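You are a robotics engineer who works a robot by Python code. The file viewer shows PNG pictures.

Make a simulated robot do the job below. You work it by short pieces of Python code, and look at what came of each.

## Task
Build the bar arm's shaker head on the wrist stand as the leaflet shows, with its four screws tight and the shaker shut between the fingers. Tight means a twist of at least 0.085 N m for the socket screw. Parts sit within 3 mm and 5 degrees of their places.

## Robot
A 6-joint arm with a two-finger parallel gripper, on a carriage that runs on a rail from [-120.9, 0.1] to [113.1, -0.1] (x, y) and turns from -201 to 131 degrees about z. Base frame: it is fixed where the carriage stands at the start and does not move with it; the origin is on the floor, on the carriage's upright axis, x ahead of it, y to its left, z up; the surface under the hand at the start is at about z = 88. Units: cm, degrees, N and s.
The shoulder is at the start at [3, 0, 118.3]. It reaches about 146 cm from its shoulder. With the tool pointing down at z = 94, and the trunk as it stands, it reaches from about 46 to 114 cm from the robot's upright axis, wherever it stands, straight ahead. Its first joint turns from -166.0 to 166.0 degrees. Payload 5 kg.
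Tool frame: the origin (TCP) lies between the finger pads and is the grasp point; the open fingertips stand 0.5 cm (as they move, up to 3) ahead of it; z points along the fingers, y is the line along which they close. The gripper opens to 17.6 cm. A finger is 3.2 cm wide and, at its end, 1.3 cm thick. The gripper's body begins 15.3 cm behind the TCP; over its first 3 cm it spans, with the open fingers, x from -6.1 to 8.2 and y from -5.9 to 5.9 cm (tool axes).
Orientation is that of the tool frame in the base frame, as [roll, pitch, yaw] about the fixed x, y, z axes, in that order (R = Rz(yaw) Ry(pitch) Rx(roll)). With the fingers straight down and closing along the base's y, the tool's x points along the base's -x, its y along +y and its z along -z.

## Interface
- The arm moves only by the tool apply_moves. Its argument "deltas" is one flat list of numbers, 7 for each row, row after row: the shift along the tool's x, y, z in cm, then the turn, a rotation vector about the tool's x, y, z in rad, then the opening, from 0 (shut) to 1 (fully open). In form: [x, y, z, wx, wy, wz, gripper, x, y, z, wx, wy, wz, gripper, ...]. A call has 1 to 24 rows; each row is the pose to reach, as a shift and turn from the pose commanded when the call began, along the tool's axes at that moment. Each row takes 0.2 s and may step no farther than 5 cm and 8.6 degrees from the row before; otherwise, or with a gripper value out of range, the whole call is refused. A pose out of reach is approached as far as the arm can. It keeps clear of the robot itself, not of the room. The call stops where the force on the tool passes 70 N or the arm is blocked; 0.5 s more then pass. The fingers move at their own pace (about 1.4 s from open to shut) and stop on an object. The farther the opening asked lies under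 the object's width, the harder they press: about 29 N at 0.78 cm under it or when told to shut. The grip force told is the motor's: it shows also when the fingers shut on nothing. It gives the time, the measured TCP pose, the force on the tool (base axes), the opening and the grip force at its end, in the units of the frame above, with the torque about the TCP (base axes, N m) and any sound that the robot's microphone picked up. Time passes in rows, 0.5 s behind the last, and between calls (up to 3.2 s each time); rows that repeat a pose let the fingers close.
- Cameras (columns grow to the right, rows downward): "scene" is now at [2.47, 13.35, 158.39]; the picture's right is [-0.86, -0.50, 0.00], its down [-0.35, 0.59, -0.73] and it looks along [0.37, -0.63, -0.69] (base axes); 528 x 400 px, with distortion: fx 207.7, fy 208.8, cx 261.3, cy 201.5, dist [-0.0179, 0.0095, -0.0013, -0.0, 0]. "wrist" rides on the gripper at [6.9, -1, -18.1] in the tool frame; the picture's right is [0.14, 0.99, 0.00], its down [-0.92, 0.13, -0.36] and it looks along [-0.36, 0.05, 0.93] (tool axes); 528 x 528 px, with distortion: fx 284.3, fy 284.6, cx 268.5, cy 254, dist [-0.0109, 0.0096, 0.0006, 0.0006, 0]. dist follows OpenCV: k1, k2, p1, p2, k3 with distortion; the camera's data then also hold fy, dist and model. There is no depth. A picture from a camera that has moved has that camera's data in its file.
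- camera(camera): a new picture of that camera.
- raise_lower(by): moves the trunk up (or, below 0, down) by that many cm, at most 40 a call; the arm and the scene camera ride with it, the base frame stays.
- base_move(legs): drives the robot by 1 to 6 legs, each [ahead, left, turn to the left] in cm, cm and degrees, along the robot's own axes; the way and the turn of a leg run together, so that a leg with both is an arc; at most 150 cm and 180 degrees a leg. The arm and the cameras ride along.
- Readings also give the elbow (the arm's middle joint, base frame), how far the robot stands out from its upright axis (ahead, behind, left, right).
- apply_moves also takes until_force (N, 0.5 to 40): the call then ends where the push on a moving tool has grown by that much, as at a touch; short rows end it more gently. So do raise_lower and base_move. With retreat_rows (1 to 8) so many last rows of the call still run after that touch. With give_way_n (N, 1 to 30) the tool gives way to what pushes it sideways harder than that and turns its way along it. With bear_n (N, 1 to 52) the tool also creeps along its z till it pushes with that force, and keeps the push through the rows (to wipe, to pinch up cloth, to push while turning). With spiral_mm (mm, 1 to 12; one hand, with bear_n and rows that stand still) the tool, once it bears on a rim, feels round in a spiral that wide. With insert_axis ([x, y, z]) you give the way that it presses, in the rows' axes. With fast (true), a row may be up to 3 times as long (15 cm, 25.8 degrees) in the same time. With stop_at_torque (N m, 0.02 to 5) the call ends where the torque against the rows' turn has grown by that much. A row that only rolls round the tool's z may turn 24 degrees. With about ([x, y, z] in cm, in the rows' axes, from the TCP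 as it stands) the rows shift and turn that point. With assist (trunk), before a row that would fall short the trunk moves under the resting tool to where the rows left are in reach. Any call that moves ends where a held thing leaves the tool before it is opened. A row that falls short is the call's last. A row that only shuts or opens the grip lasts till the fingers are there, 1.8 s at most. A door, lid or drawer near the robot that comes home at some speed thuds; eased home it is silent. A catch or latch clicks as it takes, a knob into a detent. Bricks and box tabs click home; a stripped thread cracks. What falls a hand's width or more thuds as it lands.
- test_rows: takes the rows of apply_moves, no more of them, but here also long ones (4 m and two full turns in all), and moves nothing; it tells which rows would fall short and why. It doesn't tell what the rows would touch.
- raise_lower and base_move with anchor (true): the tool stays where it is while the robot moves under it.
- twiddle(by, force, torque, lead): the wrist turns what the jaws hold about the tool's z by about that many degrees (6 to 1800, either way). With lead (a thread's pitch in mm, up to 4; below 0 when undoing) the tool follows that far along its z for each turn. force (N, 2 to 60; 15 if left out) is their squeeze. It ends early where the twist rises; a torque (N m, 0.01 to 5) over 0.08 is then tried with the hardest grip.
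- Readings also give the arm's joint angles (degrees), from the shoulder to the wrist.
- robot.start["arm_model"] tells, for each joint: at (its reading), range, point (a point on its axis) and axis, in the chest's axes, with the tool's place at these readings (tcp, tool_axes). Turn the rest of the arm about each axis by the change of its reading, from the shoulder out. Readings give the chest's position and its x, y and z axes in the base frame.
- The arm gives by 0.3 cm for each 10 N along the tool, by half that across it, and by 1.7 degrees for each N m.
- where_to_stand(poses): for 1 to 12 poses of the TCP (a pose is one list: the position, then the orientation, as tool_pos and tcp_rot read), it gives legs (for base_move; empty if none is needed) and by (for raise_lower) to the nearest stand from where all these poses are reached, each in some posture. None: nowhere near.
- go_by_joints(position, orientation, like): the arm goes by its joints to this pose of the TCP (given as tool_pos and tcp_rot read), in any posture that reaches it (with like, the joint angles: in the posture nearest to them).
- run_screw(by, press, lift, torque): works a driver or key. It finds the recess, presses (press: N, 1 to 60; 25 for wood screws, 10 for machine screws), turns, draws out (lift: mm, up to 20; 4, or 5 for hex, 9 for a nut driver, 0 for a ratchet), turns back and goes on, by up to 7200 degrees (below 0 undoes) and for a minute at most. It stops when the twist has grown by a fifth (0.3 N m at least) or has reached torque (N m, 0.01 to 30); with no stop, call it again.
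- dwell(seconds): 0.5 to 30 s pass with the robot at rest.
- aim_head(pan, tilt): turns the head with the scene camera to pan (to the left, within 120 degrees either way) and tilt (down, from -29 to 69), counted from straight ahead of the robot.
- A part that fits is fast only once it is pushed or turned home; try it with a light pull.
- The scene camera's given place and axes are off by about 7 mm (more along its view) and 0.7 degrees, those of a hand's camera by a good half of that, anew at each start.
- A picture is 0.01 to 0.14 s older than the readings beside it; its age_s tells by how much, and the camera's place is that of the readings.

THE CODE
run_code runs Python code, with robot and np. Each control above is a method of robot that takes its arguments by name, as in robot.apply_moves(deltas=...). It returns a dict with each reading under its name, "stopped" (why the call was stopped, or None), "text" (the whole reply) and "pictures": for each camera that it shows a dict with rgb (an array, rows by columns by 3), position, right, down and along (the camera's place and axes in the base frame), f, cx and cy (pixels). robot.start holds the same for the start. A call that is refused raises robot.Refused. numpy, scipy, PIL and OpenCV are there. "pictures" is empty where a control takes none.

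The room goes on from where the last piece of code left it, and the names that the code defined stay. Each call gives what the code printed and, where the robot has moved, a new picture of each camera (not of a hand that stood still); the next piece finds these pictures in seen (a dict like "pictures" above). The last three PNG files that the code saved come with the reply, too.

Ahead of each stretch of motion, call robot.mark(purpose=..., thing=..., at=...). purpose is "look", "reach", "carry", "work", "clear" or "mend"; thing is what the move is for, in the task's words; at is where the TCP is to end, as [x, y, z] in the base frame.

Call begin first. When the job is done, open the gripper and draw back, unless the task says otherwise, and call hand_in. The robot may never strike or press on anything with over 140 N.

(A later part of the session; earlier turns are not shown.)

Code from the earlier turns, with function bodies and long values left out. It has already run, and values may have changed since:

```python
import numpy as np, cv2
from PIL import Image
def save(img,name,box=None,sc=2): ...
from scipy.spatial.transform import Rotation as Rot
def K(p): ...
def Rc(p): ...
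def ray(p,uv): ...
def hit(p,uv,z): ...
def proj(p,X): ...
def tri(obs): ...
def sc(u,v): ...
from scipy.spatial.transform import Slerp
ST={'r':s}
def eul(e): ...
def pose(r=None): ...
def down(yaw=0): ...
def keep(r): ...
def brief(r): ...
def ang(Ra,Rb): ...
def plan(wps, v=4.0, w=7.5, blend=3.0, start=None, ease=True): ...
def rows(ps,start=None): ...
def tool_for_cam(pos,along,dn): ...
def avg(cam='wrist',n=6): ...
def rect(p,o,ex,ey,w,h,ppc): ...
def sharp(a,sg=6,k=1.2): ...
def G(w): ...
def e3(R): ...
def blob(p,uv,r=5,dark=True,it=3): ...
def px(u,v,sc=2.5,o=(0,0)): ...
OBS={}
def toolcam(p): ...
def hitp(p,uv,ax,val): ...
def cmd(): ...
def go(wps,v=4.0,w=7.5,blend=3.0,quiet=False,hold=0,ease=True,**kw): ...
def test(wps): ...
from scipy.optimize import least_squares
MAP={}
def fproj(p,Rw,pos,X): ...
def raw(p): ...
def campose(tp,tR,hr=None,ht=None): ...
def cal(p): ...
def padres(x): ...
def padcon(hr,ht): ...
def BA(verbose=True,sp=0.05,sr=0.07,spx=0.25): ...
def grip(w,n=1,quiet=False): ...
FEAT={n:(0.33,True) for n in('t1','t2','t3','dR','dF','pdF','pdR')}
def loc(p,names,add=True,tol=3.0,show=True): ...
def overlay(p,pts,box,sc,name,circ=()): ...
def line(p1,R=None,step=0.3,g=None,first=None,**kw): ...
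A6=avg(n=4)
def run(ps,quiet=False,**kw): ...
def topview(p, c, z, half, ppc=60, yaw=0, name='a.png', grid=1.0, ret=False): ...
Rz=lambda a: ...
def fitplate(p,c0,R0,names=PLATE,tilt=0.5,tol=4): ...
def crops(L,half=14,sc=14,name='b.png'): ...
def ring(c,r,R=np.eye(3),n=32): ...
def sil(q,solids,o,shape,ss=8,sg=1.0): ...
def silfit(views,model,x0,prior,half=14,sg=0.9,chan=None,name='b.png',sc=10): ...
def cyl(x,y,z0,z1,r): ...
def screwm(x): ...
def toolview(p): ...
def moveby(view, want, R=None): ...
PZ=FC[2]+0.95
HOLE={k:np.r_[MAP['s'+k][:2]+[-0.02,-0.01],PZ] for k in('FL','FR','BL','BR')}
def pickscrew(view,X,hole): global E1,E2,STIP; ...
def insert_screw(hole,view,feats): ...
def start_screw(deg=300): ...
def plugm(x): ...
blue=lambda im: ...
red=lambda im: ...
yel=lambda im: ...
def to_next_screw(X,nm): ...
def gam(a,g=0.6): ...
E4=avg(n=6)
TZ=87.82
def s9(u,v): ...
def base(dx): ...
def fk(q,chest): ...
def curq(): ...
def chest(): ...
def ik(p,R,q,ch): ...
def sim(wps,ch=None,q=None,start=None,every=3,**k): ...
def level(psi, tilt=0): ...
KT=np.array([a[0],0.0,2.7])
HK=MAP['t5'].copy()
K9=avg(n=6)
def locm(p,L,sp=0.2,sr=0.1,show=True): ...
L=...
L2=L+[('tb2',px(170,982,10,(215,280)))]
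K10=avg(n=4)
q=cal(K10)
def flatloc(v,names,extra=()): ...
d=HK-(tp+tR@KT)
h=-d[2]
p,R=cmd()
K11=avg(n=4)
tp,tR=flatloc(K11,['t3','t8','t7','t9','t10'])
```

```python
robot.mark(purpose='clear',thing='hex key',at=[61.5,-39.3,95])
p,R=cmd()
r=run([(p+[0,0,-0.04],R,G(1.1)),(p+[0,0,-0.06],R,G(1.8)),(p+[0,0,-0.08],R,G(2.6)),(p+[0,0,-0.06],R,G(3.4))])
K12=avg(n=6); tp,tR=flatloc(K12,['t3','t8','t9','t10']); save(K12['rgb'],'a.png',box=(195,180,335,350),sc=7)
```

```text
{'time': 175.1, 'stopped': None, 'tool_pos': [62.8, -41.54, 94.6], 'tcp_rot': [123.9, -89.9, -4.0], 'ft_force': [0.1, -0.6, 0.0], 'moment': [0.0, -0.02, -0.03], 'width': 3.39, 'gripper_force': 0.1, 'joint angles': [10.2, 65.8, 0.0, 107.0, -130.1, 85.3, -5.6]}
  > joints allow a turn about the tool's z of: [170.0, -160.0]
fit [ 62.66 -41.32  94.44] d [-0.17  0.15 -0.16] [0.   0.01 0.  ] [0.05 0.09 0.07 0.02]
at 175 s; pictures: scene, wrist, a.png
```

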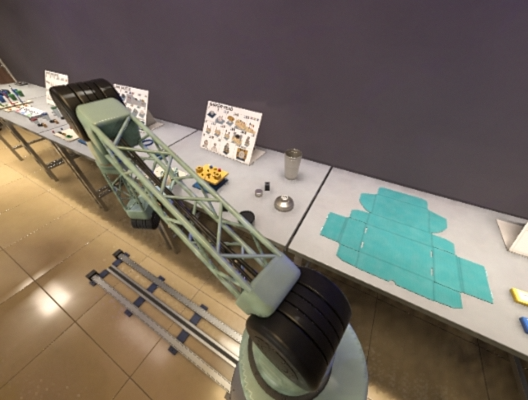

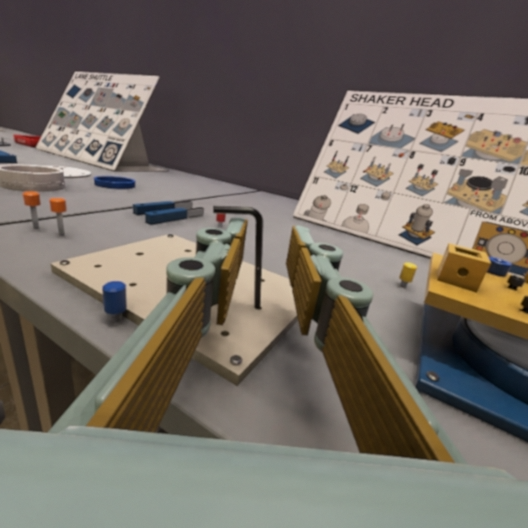

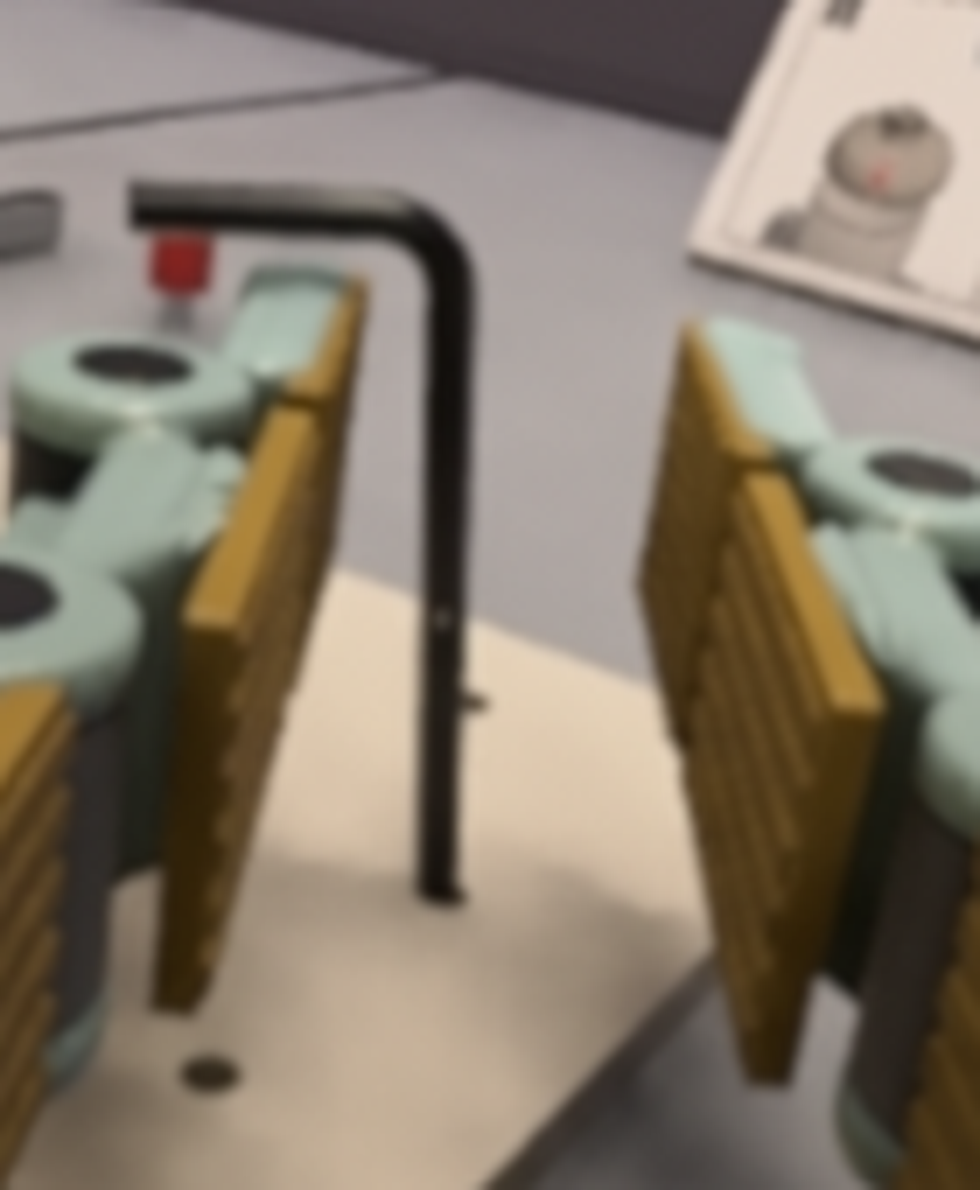

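```python
p,R=cmd(); u30=np.array([np.cos(np.radians(30)),np.sin(np.radians(30)),0])
def leaned(az,lean,yaw): return Rot.from_rotvec(np.radians(lean)*np.array([-np.sin(np.radians(az)),np.cos(np.radians(az)),0])).as_matrix()@down(yaw)
RK=leaned(30,6,30); KB=np.r_[HK[:2],TZ]; ph=KB-RK[:,2]*(9.45+3+1.5); print(ph,RK[:,2])
robot.mark(purpose='reach',thing='hex key',at=[64.8,-43.2,97.6])
Rm=Slerp([0,1],Rot.from_matrix([R,RK]))
wps=[(p-R[:,2]*2.5+[0,0,0.5],R,G(3.0)),(p-R[:,2]*3+[0,0,5],Rm(0.2).as_matrix(),G(2.5)),(ph+[-0.5,0.5,2.0],Rm(0.8).as_matrix(),G(2.0)),(ph,RK,G(2.0))]
q=sim(wps,v=2.5,w=7.5,blend=1.2,every=3)
```

```text
[ 65.18 -42.96 101.69] [-0.09 -0.05 -0.99]
0 [ 62.2 -40.5  95.1] [  10.   65.  108. -129.   86.   -5.] step 1 
3 [ 61.4 -39.1  98.9] [   6.   58.  105. -112.   72.   -7.] step 7 
6 [ 62.2 -39.9 100.8] [  7.  53.  96. -88.  59. -17.] step 8 
9 [ 63.3 -41.  102. ] [ 11.  51.  84. -61.  55. -32.] step 9 
12 [ 64.3 -42.1 103.3] [ 16.  52.  72. -35.  59. -46.] step 8 
15 [ 65.  -42.8 102.4] [ 22.  55.  61. -13.  66. -51.] step 7 
17 [ 65.2 -43.  101.7] [ 24.  56.  58.  -5.  69. -52.] step 3 
max step 9.269534740244382
at 175 s; pictures: none, as the robot has not moved
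```

```python
r=go(wps,v=2.5,w=7.5,blend=1.2)
K13=avg(n=6); save(K13['rgb'],'a.png',box=(180,140,360,320),sc=6)
```

```text
{'time': 179.3, 'stopped': None, 'tool_pos': [65.09, -42.82, 101.45], 'tcp_rot': [-179.9, -6.1, -149.8], 'ft_force': [-0.2, -0.1, 0.5], 'moment': [0.01, 0.0, 0.03], 'width': 2.01, 'gripper_force': 0.1, 'joint angles': [23.9, 56.3, 0.0, 58.8, -5.3, 68.4, -52.0]}
  > joints allow a turn about the tool's z of: [220.0, -120.0]
at 179 s; pictures: scene, wrist, a.png
```

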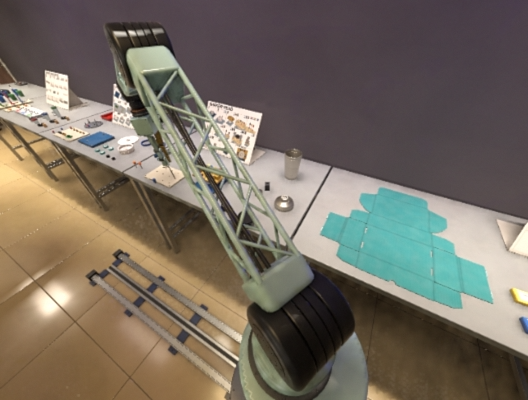

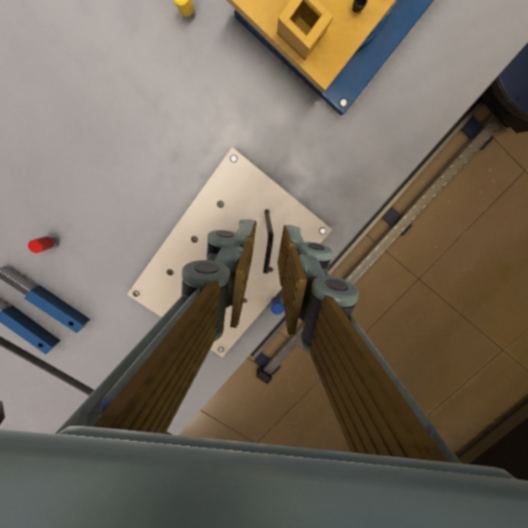

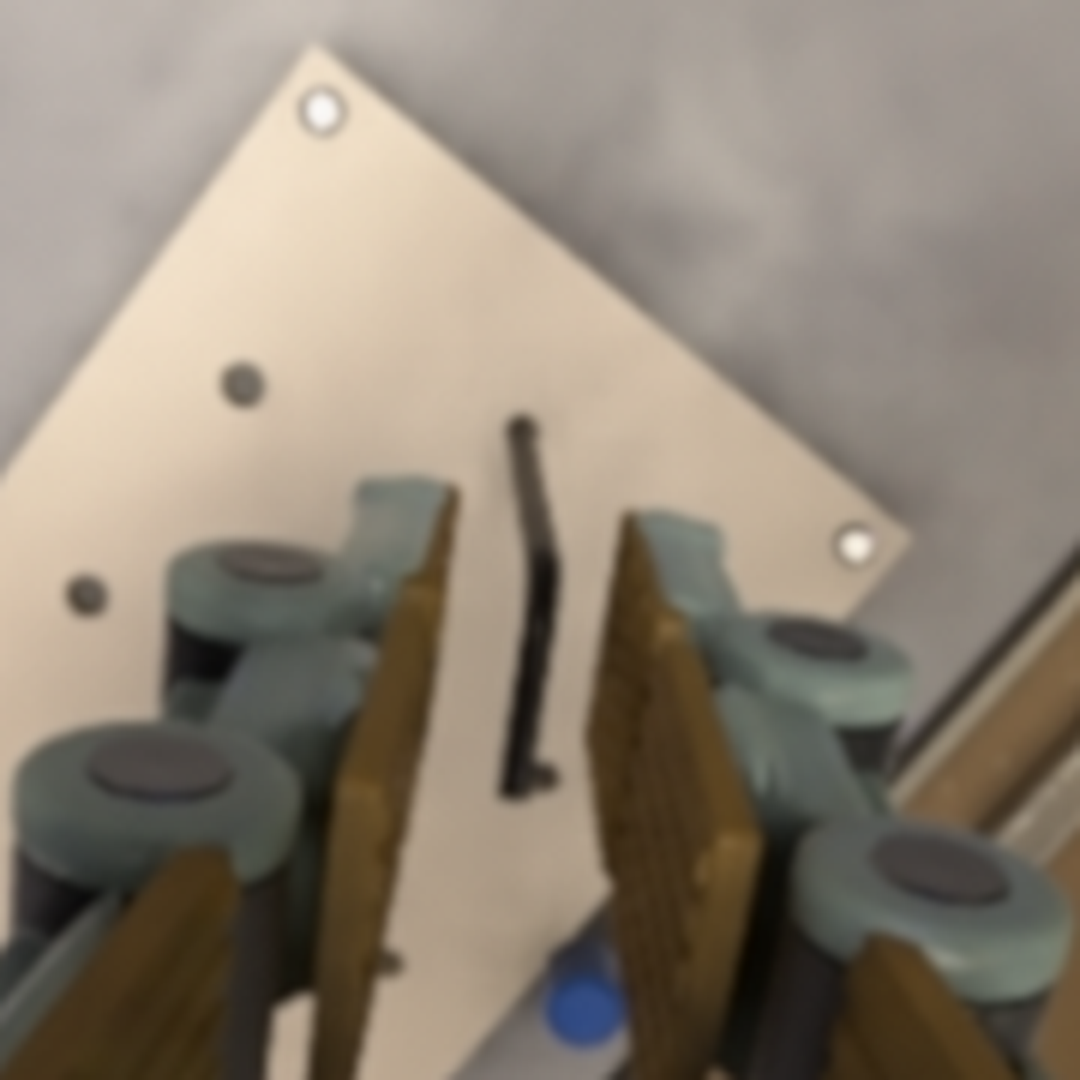

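```python
def loc2(v,names,sp=0.2,tol=4):
    q=cal(v); Lq=[]
    for n in names:
        uv=proj(q,MAP[n])[0]; d=(MAP[n]-q['position'])@q['along']; rad,dk=FEAT[n]; r=rad*284/d*(1.45 if dk else 1.2)+(1.0 if dk else 0)
        if not(r+4<uv[0]<523-r and r+4<uv[1]<425): continue
        try: b=blob(v,uv,r,dk,6)
        except Exception: continue
        if np.linalg.norm(b-uv)<tol: Lq.append((n,b))
    print([n for n,b in Lq]); return locm(v,Lq,sp=sp)
tp,tR=loc2(K13,['t1','t2','t3','tb1','tb2','b3'])
def tube(a,b,r):
    a=np.array(a);b=np.array(b); z=(b-a)/np.linalg.norm(b-a); x=np.cross(z,[0.3,0.5,0.81]); x/=np.linalg.norm(x); R=np.stack([x,np.cross(z,x),z],1)
    return np.vstack([ring(a,r,R,12),ring(b,r,R,12)])
def keyframe(x):
    R=Rot.from_rotvec(np.radians([x[3],x[4],0])).as_matrix()@Rz(x[5]); return np.array(x[:3]),R   # origin: tip; z: up the long arm; x: short arm
def keysol(o,R,s0=1.0,L=9.25,r=0.23,b=0.65):
    P=[[0,0,s0],[0,0,L-b]]+[[b-b*np.cos(t),0,L-b+b*np.sin(t)] for t in np.radians([30,60,90])]+[[3.27,0,L]]
    P=[o+R@np.array(p) for p in P]; return [tube(a,c,r) for a,c in zip(P[:-1],P[1:])]
def keypts(o,R): return [o+R@np.array(p) for p in ([0,0,0.87],[0,0,4.5],[0,0,8.6],[0.19,0,9.06],[3.27,0,9.25])]
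q12,q13=cal(K12),cal(K13)
obs=[(q12,0,px(437,893,7,(195,180))),(q12,3,px(437,228,7,(195,180))),(q12,4,px(131,204,7,(195,180))),(q13,4,px(514,797,6,(180,140))),(q13,3,px(545,566,6,(180,140)))]
def f(x):
    P=keypts(*keyframe(x)); return np.r_[np.concatenate([(proj(q,P[i])[0]-uv)/0.4 for q,i,uv in obs]),(x[:2]-HK[:2])/0.05,(x[2]-TZ)/0.1]
sol=least_squares(f,[HK[0],HK[1],TZ,-3,5,30]); xk=sol.x; print(xk,sol.fun)
ko,kR=keyframe(xk); print(kR[:,2],np.degrees(np.arccos(kR[2,2])))
overlay(K12,[],(195,180,335,350),6,'a.png',[keypts(ko,kR)]); overlay(K13,[],(230,190,310,290),10,'b.png',[keypts(ko,kR)])
```

```text
['t1', 't2', 't3', 'tb1', 'tb2', 'b3']
fit [ 65.13 -42.89 101.55] d [ 0.04 -0.04  0.02] [-0.01  0.01 -0.03] [0.13 0.12 0.1  0.19 0.11 0.11]
[ 63.93 -43.72  87.8   -5.07   3.85  31.66] [-0.12  0.7   1.46  1.24  3.47 -0.5   1.02 -2.55 -1.29  8.37  0.22 -0.52 -0.19]
[0.07 0.09 0.99] 6.364104002473037
at 179 s; pictures: a.png, b.png
```

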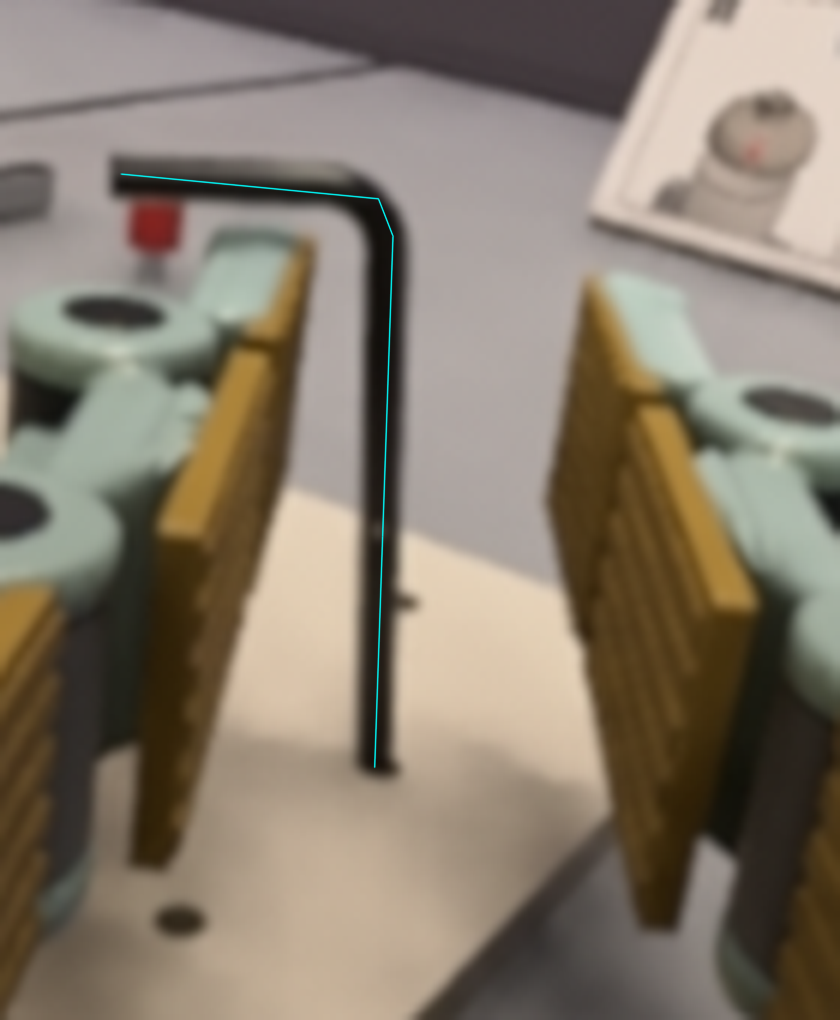

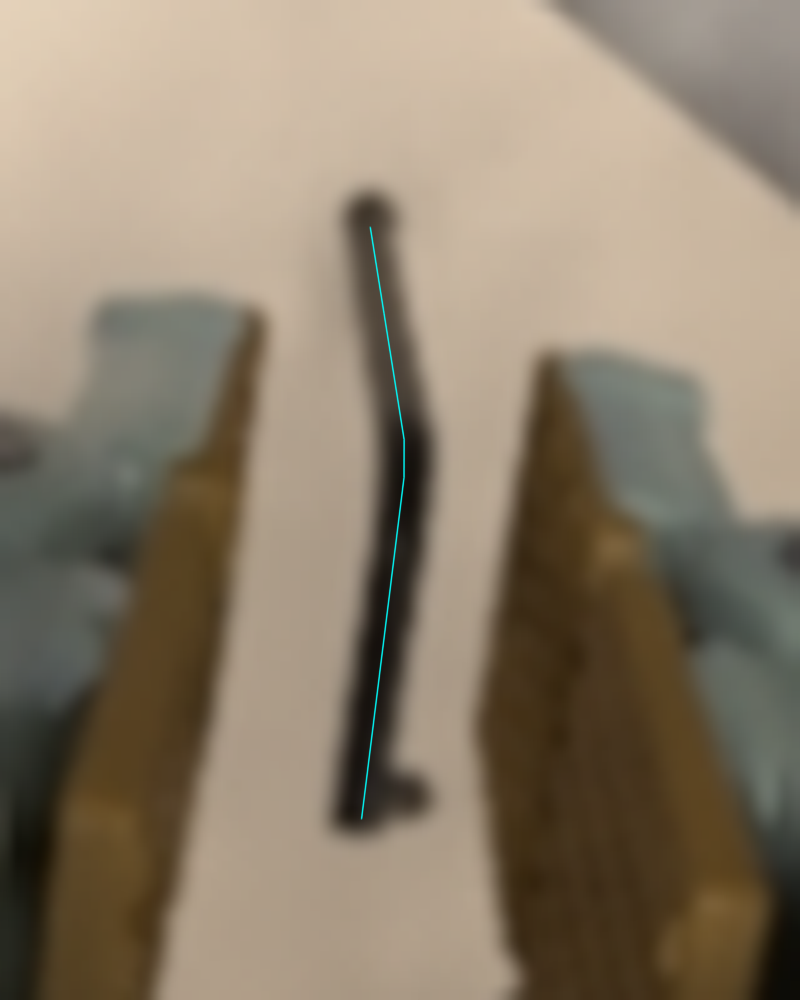

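```python
def dline(q,A,B,uv):
    a,b=proj(q,[A,B]); n=np.array([a[1]-b[1],b[0]-a[0]]); return (uv-a)@n/np.linalg.norm(n)
def f(x):
    P=keypts(*keyframe(x)); ko,kR=keyframe(x); Cn=ko+kR@np.array([0,0,9.25])
    o12=(195,180); o13=(230,190)
    return np.r_[dline(q12,P[0],P[2],px(451,330,7,o12))/0.2,dline(q12,P[0],P[2],px(439,850,7,o12))/0.2,dline(q12,Cn,P[4],px(350,213,7,o12))/0.3,
      (proj(q12,P[4])[0]-px(131,204,7,o12))/0.4,(proj(q13,P[4])[0]-px(356,826,10,o13))/0.5,dline(q13,P[0],P[2],px(393,370,10,o13))/0.2,dline(q13,Cn,P[4],px(398,560,10,o13))/0.2,(x[:2]-HK[:2])/0.05,(x[2]-TZ)/0.1]
sol=least_squares(f,xk); xk=sol.x; print(xk,sol.fun); ko,kR=keyframe(xk); print(np.degrees(np.arccos(kR[2,2])))
RK=np.stack([-kR[:,0],kR[:,1],-kR[:,2]],1); print(e3(RK),np.linalg.det(RK))
KLEN=9.25+3-2.6   # tip from the TCP
want=ko+kR[:,2]*KLEN
tp,tR=K13['fit']; p,R=cmd(); off=p-tp; dR=R@tR.T; print(off,np.degrees(Rot.from_matrix(dR).as_rotvec()))
r=go([(want+off+kR[:,2]*3.2,RK,G(1.8)),(want+off,RK,G(1.6))],v=1.6,blend=0.5)
K14=avg(n=6); tp,tR=loc2(K14,['t1','t2','t3','tb1','tb2','b3']); print('tip in tool',tR.T@(ko-tp),'corner',tR.T@(ko+kR[:,2]*9.25-tp))
overlay(K14,[],(230,200,310,320),8,'b.png',[keypts(ko,kR)])
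```

```text
[ 63.91 -43.72  87.8   -5.54   4.28  30.72] [ 0.67  0.21 -0.55  0.92  0.46  0.38 -0.31  0.52 -0.32 -0.22 -0.64 -0.17]
7.001306730382718
[-177.41   -6.51 -149.43] 1.0
[ 0.06 -0.08  0.14] [ 0.04  0.03 -0.17]
{'time': 180.7, 'stopped': None, 'tool_pos': [64.61, -42.85, 97.36], 'tcp_rot': [-177.5, -6.5, -149.3], 'ft_force': [-0.2, 0.2, -1.0], 'moment': [0.06, 0.0, 0.03], 'width': 1.71, 'gripper_force': 0.2, 'joint angles': [23.4, 56.6, 0.0, 63.8, -7.6, 61.6, -50.5]}
  > joints allow a turn about the tool's z of: [220.0, -120.0]
['t1', 't2', 't3', 'tb1', 'tb2', 'b3']
fit [ 64.61 -42.81  97.32] d [ 0.02  0.03 -0.03] [ 0.02 -0.02  0.05] [0.2  0.1  0.11 0.17 0.15 0.19]
tip in tool [-0.01 -0.02  9.59] corner [-0.02  0.    0.34]
at 181 s; pictures: scene, wrist, b.png
```

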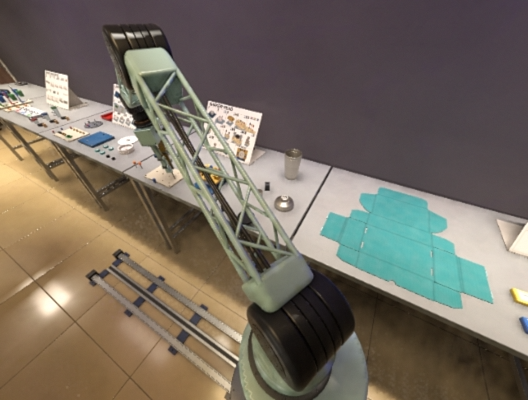

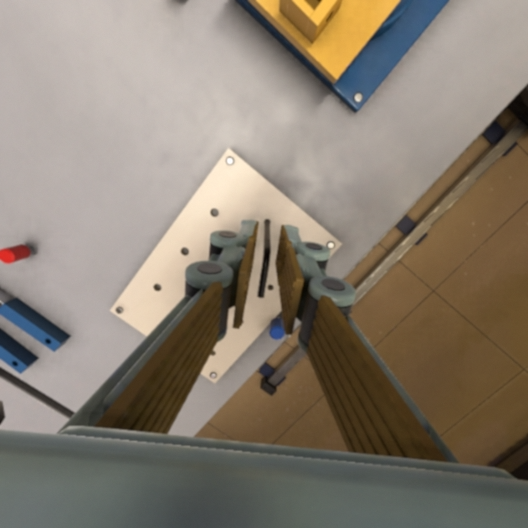

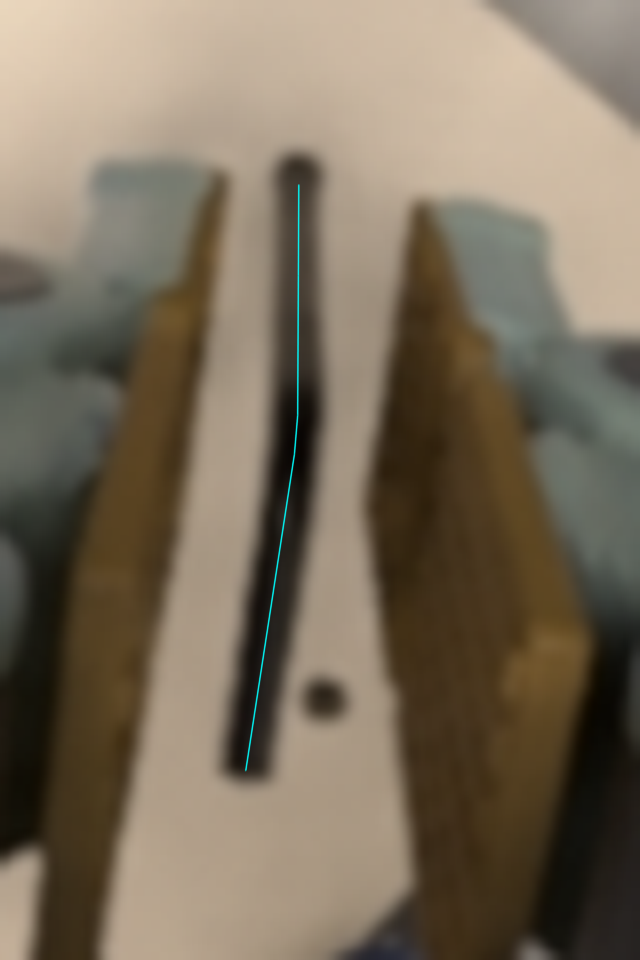

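```python
r=grip(0)
K15=avg(n=4); tp,tR=loc2(K15,['t1','t2','t3','tb1','tb2','b3']); KTIP=tR.T@(ko-tp); print('tip in tool',KTIP); KTIP[1]=0.0
overlay(K15,[],(230,200,310,320),8,'a.png',[keypts(ko,kR)])
robot.mark(purpose='carry',thing='hex key',at=[46.6,-48.45,105.0])
p,R=cmd(); off=p-tp
r=go([(p-R[:,2]*1.5,R,0)],v=0.8,quiet=True)
HT=94.72; tgt=np.r_[MAP['sFL'][:2],HT+0.8]-down(30)@KTIP
r=go([(p+[-1,0,9.5],down(30),0),(tgt+off+[1,0.3,2.2],down(30),0),(tgt+off,down(30),0)],v=3,blend=1.2)
K16=avg(n=6); save(K16['rgb'],'b.png',box=(180,140,360,320),sc=6)
```

```text
{'time': 181.2, 'stopped': None, 'tool_pos': [64.61, -42.86, 97.4], 'tcp_rot': [-177.5, -6.5, -149.3], 'ft_force': [0.6, -0.5, 0.0], 'moment': [-0.02, -0.02, -0.02], 'width': 0.5, 'gripper_force': 26.0, 'joint angles': [23.4, 56.6, 0.0, 63.8, -7.7, 61.6, -50.5]}
  > mean force: [0.06, 0.41, 0.25]
  > joints allow a turn about the tool's z of: [220.0, -120.0]
['t1', 't2', 't3', 'tb1', 'tb2', 'b3']
fit [ 64.6  -42.82  97.33] d [ 0.03  0.04 -0.06] [ 0.01 -0.05  0.01] [0.22 0.07 0.09 0.14 0.27 0.1 ]
tip in tool [-0.02 -0.01  9.6 ]
{'time': 185.1, 'stopped': None, 'tool_pos': [46.6, -48.47, 105.26], 'tcp_rot': [179.9, -0.1, -150.0], 'ft_force': [-0.3, -0.4, 0.3], 'moment': [-0.01, -0.05, 0.01], 'width': 0.5, 'gripper_force': 25.6, 'joint angles': [34.3, 41.4, 0.0, 86.9, 0.0, 51.9, -64.4]}
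  > joints allow a turn about the tool's z of: [230.0, -100.0]
at 185 s; pictures: scene, wrist, a.png, b.png
```

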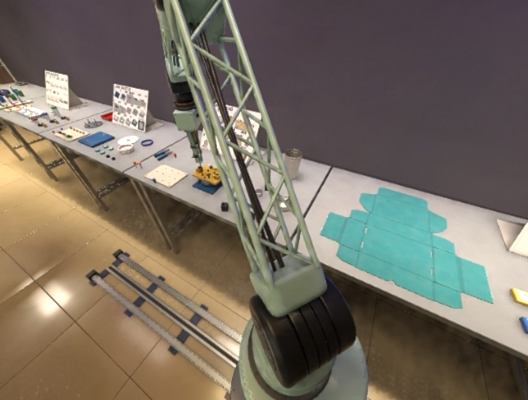

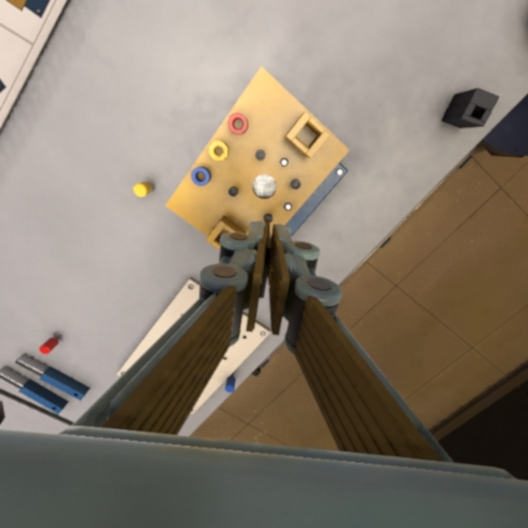

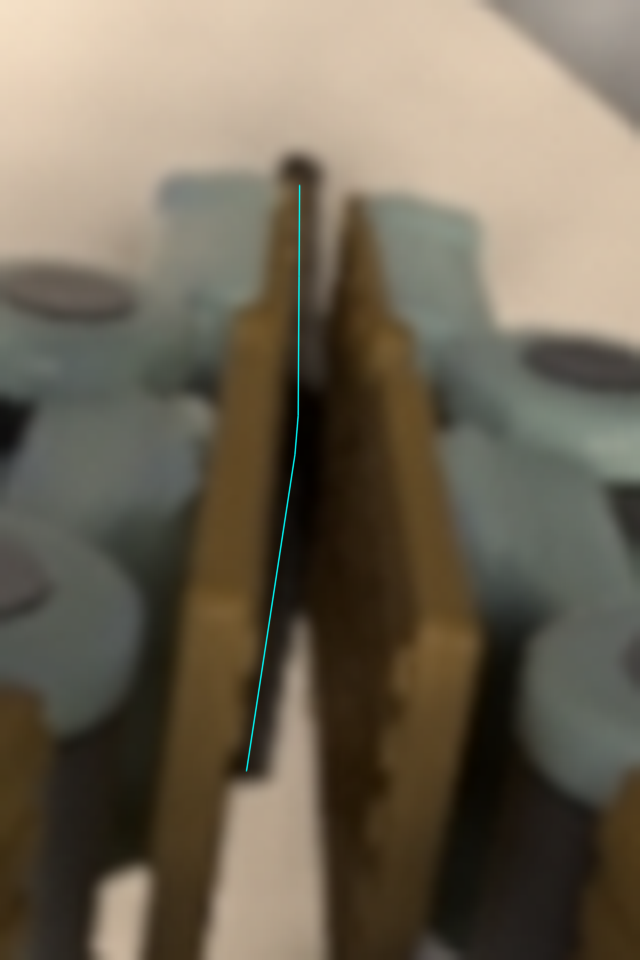

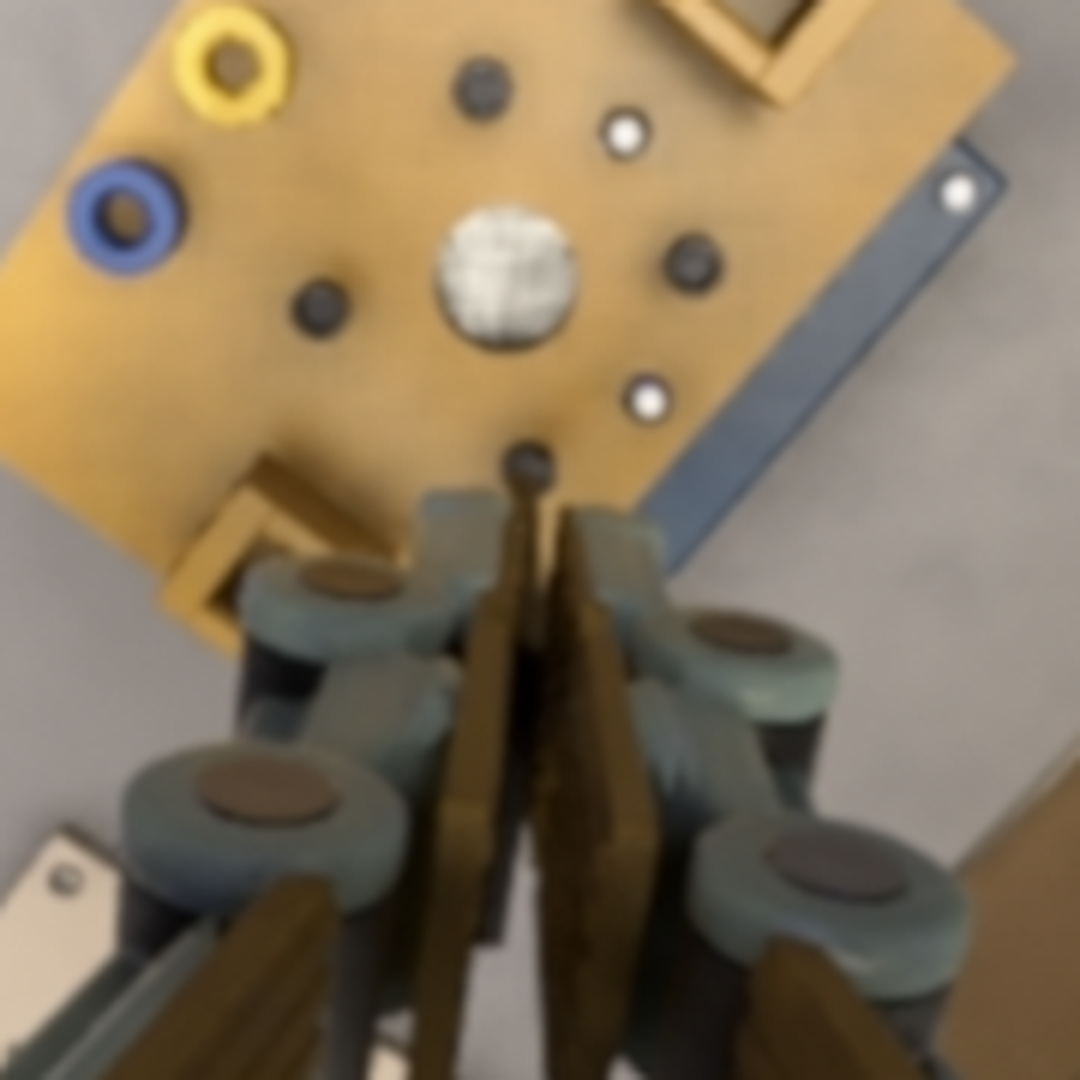

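```python
for n in('dR','dF'): MAP[n+'t']=np.r_[MAP[n][:2],94.28]; FEAT[n+'t']=(0.3,False); OBS[n+'t']=[]
for k in HOLE: MAP['h'+k]=np.r_[MAP['s'+k][:2],94.5]; FEAT['h'+k]=(0.43,True); OBS['h'+k]=[]
tp,tR=loc2(K16,['b2','dRt','dFt','hBL','hBR','hFR'],sp=0.12); print('tip',tp+tR@KTIP,MAP['sFL'])
overlay(K16,[],(248,198,288,238),18,'a.png',[(np.r_[MAP['sFL'][:2],HT],0.43),(tp+tR@KTIP,0.22,(255,0,0))])
```

```text
['b2', 'dRt', 'dFt', 'hBL', 'hBR', 'hFR']
fit [ 46.6  -48.56 105.31] d [-0.01 -0.07  0.08] [-0.04 -0.02  0.04] [0.08 0.23 0.29 0.82 0.13 0.65]
tip [ 46.6  -48.55  95.71] [ 46.63 -48.46  92.74]
at 185 s; pictures: a.png
```

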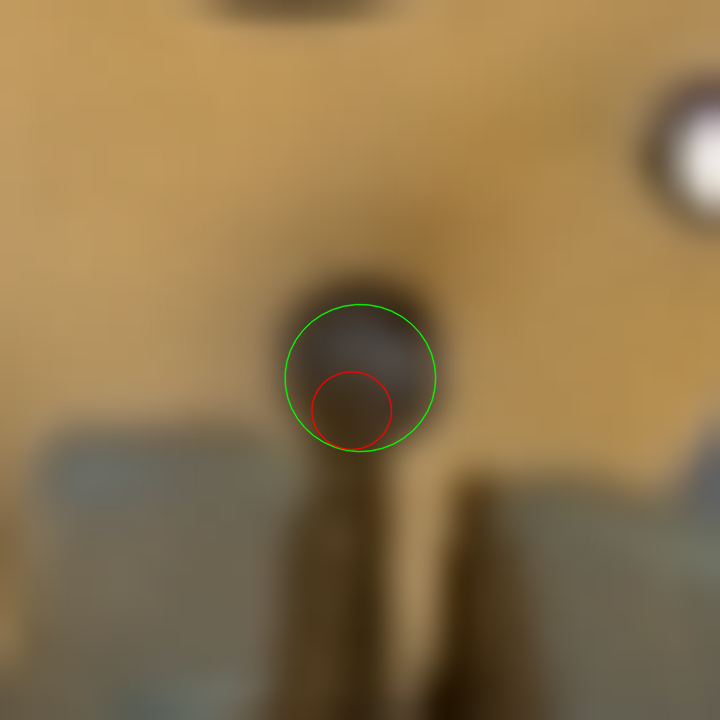

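```python
robot.mark(purpose='work',thing='socket screw',at=[46.63,-48.46,103.5])
p,R=cmd(); d=np.r_[MAP['sFL'][:2],HT+0.55]-(tp+tR@KTIP)
r=run([(p+d,R,0)]*2,quiet=True)
def screw(by=3600,press=6,torque=0.2,lift=5):
    r=keep(robot.run_screw(by=by,press=press,lift=lift,torque=torque)); brief(r); ST['cmd']=pose(); return r
r=screw()
K17=avg(n=4); save(K17['rgb'],'b.png',box=(180,140,360,320),sc=6)
```

```text
{'time': 230.4, 'stopped': 'the bit has found no recess', 'tool_pos': [46.77, -48.37, 104.36], 'tcp_rot': [180.0, -0.6, -144.4], 'ft_force': [0.6, 0.5, 4.4], 'moment': [-0.01, -0.04, -0.03], 'width': 0.5, 'gripper_force': 25.8, 'joint angles': [33.9, 41.8, 0.0, 87.2, -0.8, 51.2, -69.1]}
  > mean force: [-0.18, 0.25, 4.42]
  > turned: 0.0
  > stopped: the bit has found no recess
at 230 s; pictures: scene, wrist, b.png
```

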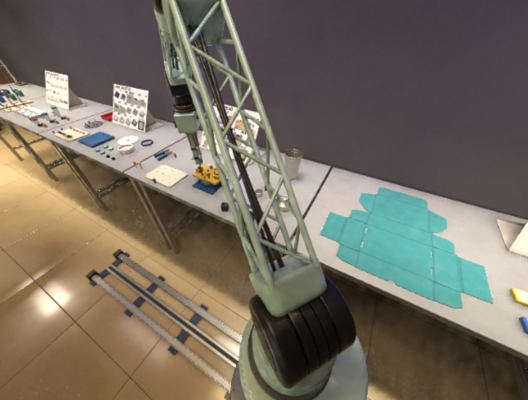

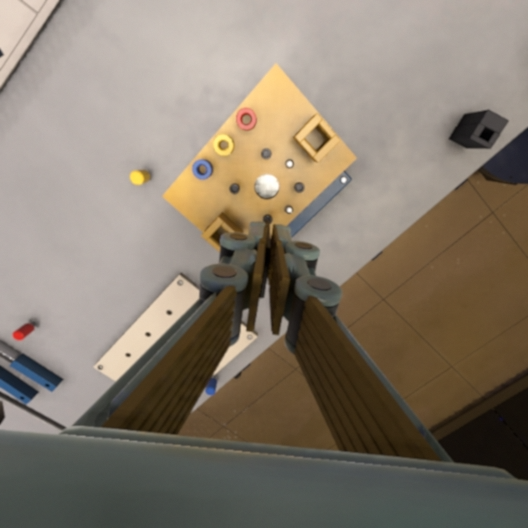

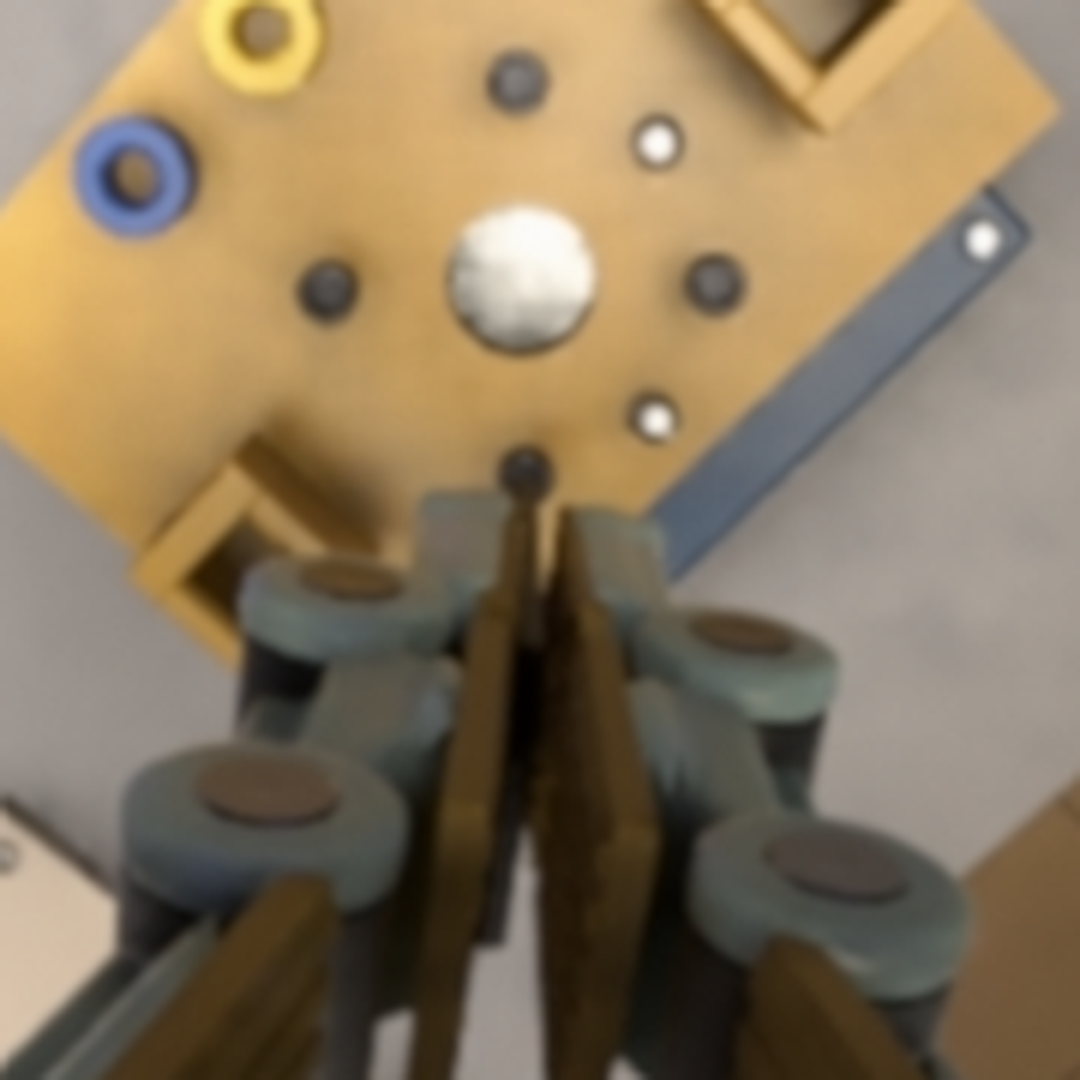

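```python
K17=avg(n=10)
tp,tR=loc2(K17,['b2','dRt','dFt','hBL','hBR','hFR','t1','t2','t3'],sp=0.12); print('tip',tp+tR@KTIP,MAP['sFL'],e3(tR))
K17g=dict(K17); K17g['rgb']=gam(K17['rgb'],0.5)
overlay(K17g,[],(253,203,283,233),24,'a.png',[(np.r_[MAP['sFL'][:2],94.76],0.43),(tp+tR@KTIP,0.22,(255,0,0))])
im=np.hstack([np.array(Image.fromarray(gam(q['rgb'][205:305,250:285],0.5)).resize((35*9,100*9),Image.LANCZOS)) for q in(K15,K16,K17)]); Image.fromarray(im).save('b.png')
print(r['text'])
```

```text
['b2', 'dRt', 'dFt', 'hBL', 'hBR', 'hFR', 't1', 't2', 't3']
fit [ 46.71 -48.39 104.31] d [-0.07 -0.03 -0.01] [-0.02  0.   -0.02] [0.18 0.23 0.42 0.8  0.11 0.79 0.03 0.04 0.06]
tip [ 46.65 -48.44  94.71] [ 46.63 -48.46  92.74] [ 179.99   -0.57 -144.41]
time: 230.4
tool_pos: [46.77, -48.37, 104.36]
tcp_rot: [180.0, -0.6, -144.4]
ft_force: [0.6, 0.5, 4.4]
mean force: [-0.18, 0.25, 4.42]
moment: [-0.01, -0.04, -0.03]
width: 0.5
gripper_force: 25.8
joint angles: [33.9, 41.8, 0.0, 87.2, -0.8, 51.2, -69.1]
elbow: [14.25, -26.33, 163.86]
trunk travel left (down, up): [-15.0, 20.0]
robot x, y, heading: [-26.98, -0.41, -0.0]
stands out: [163.3, 116.7, 33.1, 55.3]
chest position: [-27.26, 0.08, 118.3]
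chest axes: [[1.0, -0.0017, 0.0001], [0.0017, 1.0, -0.0001], [-0.0001, 0.0001, 1.0]]
head pan, tilt: [-59.7, 43.3]
turned: 0.0
stopped: the bit has found no recess
at 230 s; pictures: a.png, b.png
```

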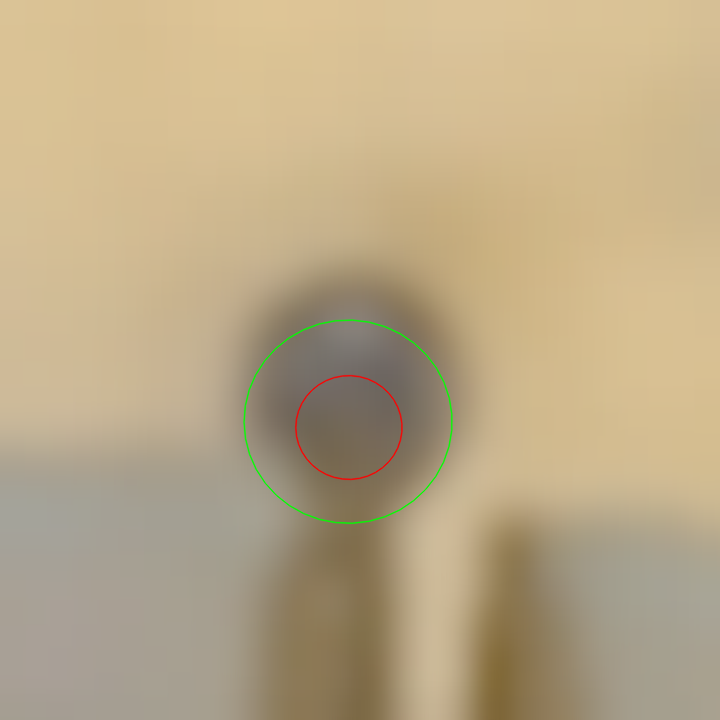

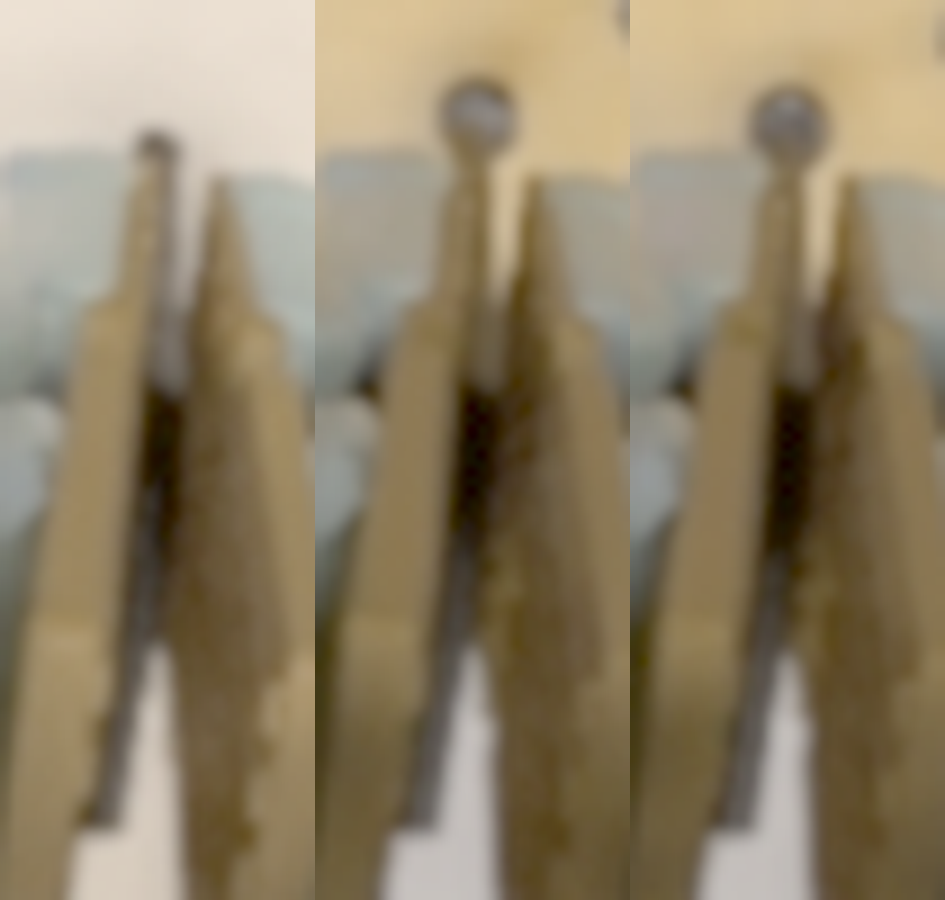

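```python
robot.mark(purpose='mend',thing='socket screw',at=[46.63,-48.46,104.0])
p,R=cmd()   # measured pose; the real aim is about 0.16 cm lower
ST['cmd']=(p+[0,0,-0.16],R); p,R=cmd()
r=run([(p+[0,0,-0.05],R@Rz(5*(i+1)),0) for i in range(16)]+[(p+[0,0,-0.05],R@Rz(80),0)]*2)
K18=avg(n=6); tp,tR=loc2(K18,['b2','b3','b1','b4','dRt','dFt','hBL','hBR','hFR','t1','t2','t3','t5','t6'],sp=0.12); print('tip',tp+tR@KTIP,MAP['sFL'],e3(tR))
```

```text
{'time': 234.1, 'stopped': None, 'tool_pos': [46.65, -48.43, 104.23], 'tcp_rot': [-179.8, 0.3, 136.0], 'ft_force': [0.6, -0.2, 7.2], 'moment': [0.1, 0.03, -0.02], 'width': 0.5, 'gripper_force': 25.8, 'joint angles': [34.2, 41.7, 0.0, 87.6, -0.3, 50.6, 10.0]}
  > mean force: [-0.1, 0.78, 6.62]
  > joints allow a turn about the tool's z of: [160.0, -180.0]
['b2', 'b3', 'b4', 'dRt', 'dFt', 'hBR', 'hFR', 't1', 't2', 't3', 't5', 't6']
fit [ 46.63 -48.46 104.35] d [-0.04  0.06  0.12] [-0.01  0.01 -0.05] [0.64 0.36 3.44 0.05 0.15 0.17 0.47 0.08 0.07 0.13 0.09 0.09]
tip [ 46.65 -48.54  94.76] [ 46.63 -48.46  92.74] [-179.76    0.28  135.97]
at 234 s; pictures: scene, wrist
```

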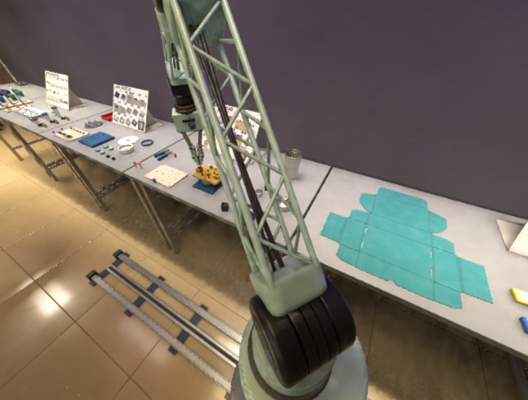

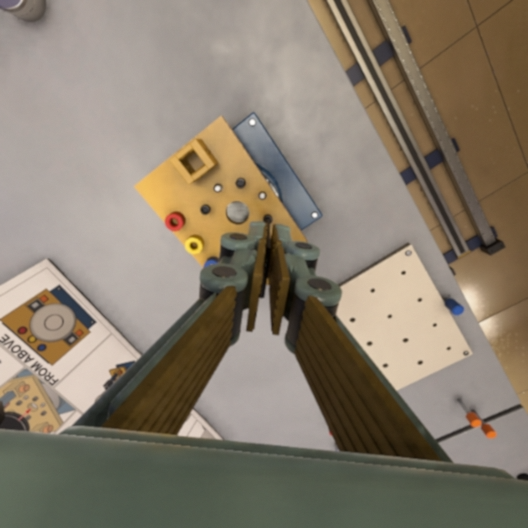

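```python
def headwire(xy,top): return [(np.r_[xy,top],0.43),(np.r_[xy,top-0.5],0.43,(255,0,0)),(np.r_[xy,PZ],0.3,(255,255,0))]
K9g=dict(K9); K9g['rgb']=gam(K9['rgb'],0.6)
overlay(K9g,[],(478,280,528,345),16,'a.png',headwire(MAP['sFL'][:2],94.72)+headwire(MAP['sBL'][:2],94.72))
K18g=dict(K18); K18g['rgb']=gam(K18['rgb'],0.6)
overlay(K18g,[],(228,170,288,240),14,'b.png',headwire(MAP['sFL'][:2],94.72)[:2]+headwire(MAP['sFR'][:2],94.72)[:2]+[(tp+tR@KTIP,0.22,(0,0,255))])
cf=crops([(E4,np.r_[MAP['sBL'][:2],94.6]),(E4,np.r_[MAP['sBR'][:2],94.6]),(E2,np.r_[MAP['sBL'][:2],94.6]),(A6,[68.92,-39.2,89.6])],half=9,sc=18,name='c.png')
im=np.array(Image.open('c.png')).astype(float); Image.fromarray(np.clip((im-30)*2.2,0,255).astype(np.uint8)).save('c.png')
```

```text
at 234 s; pictures: a.png, b.png, c.png
```

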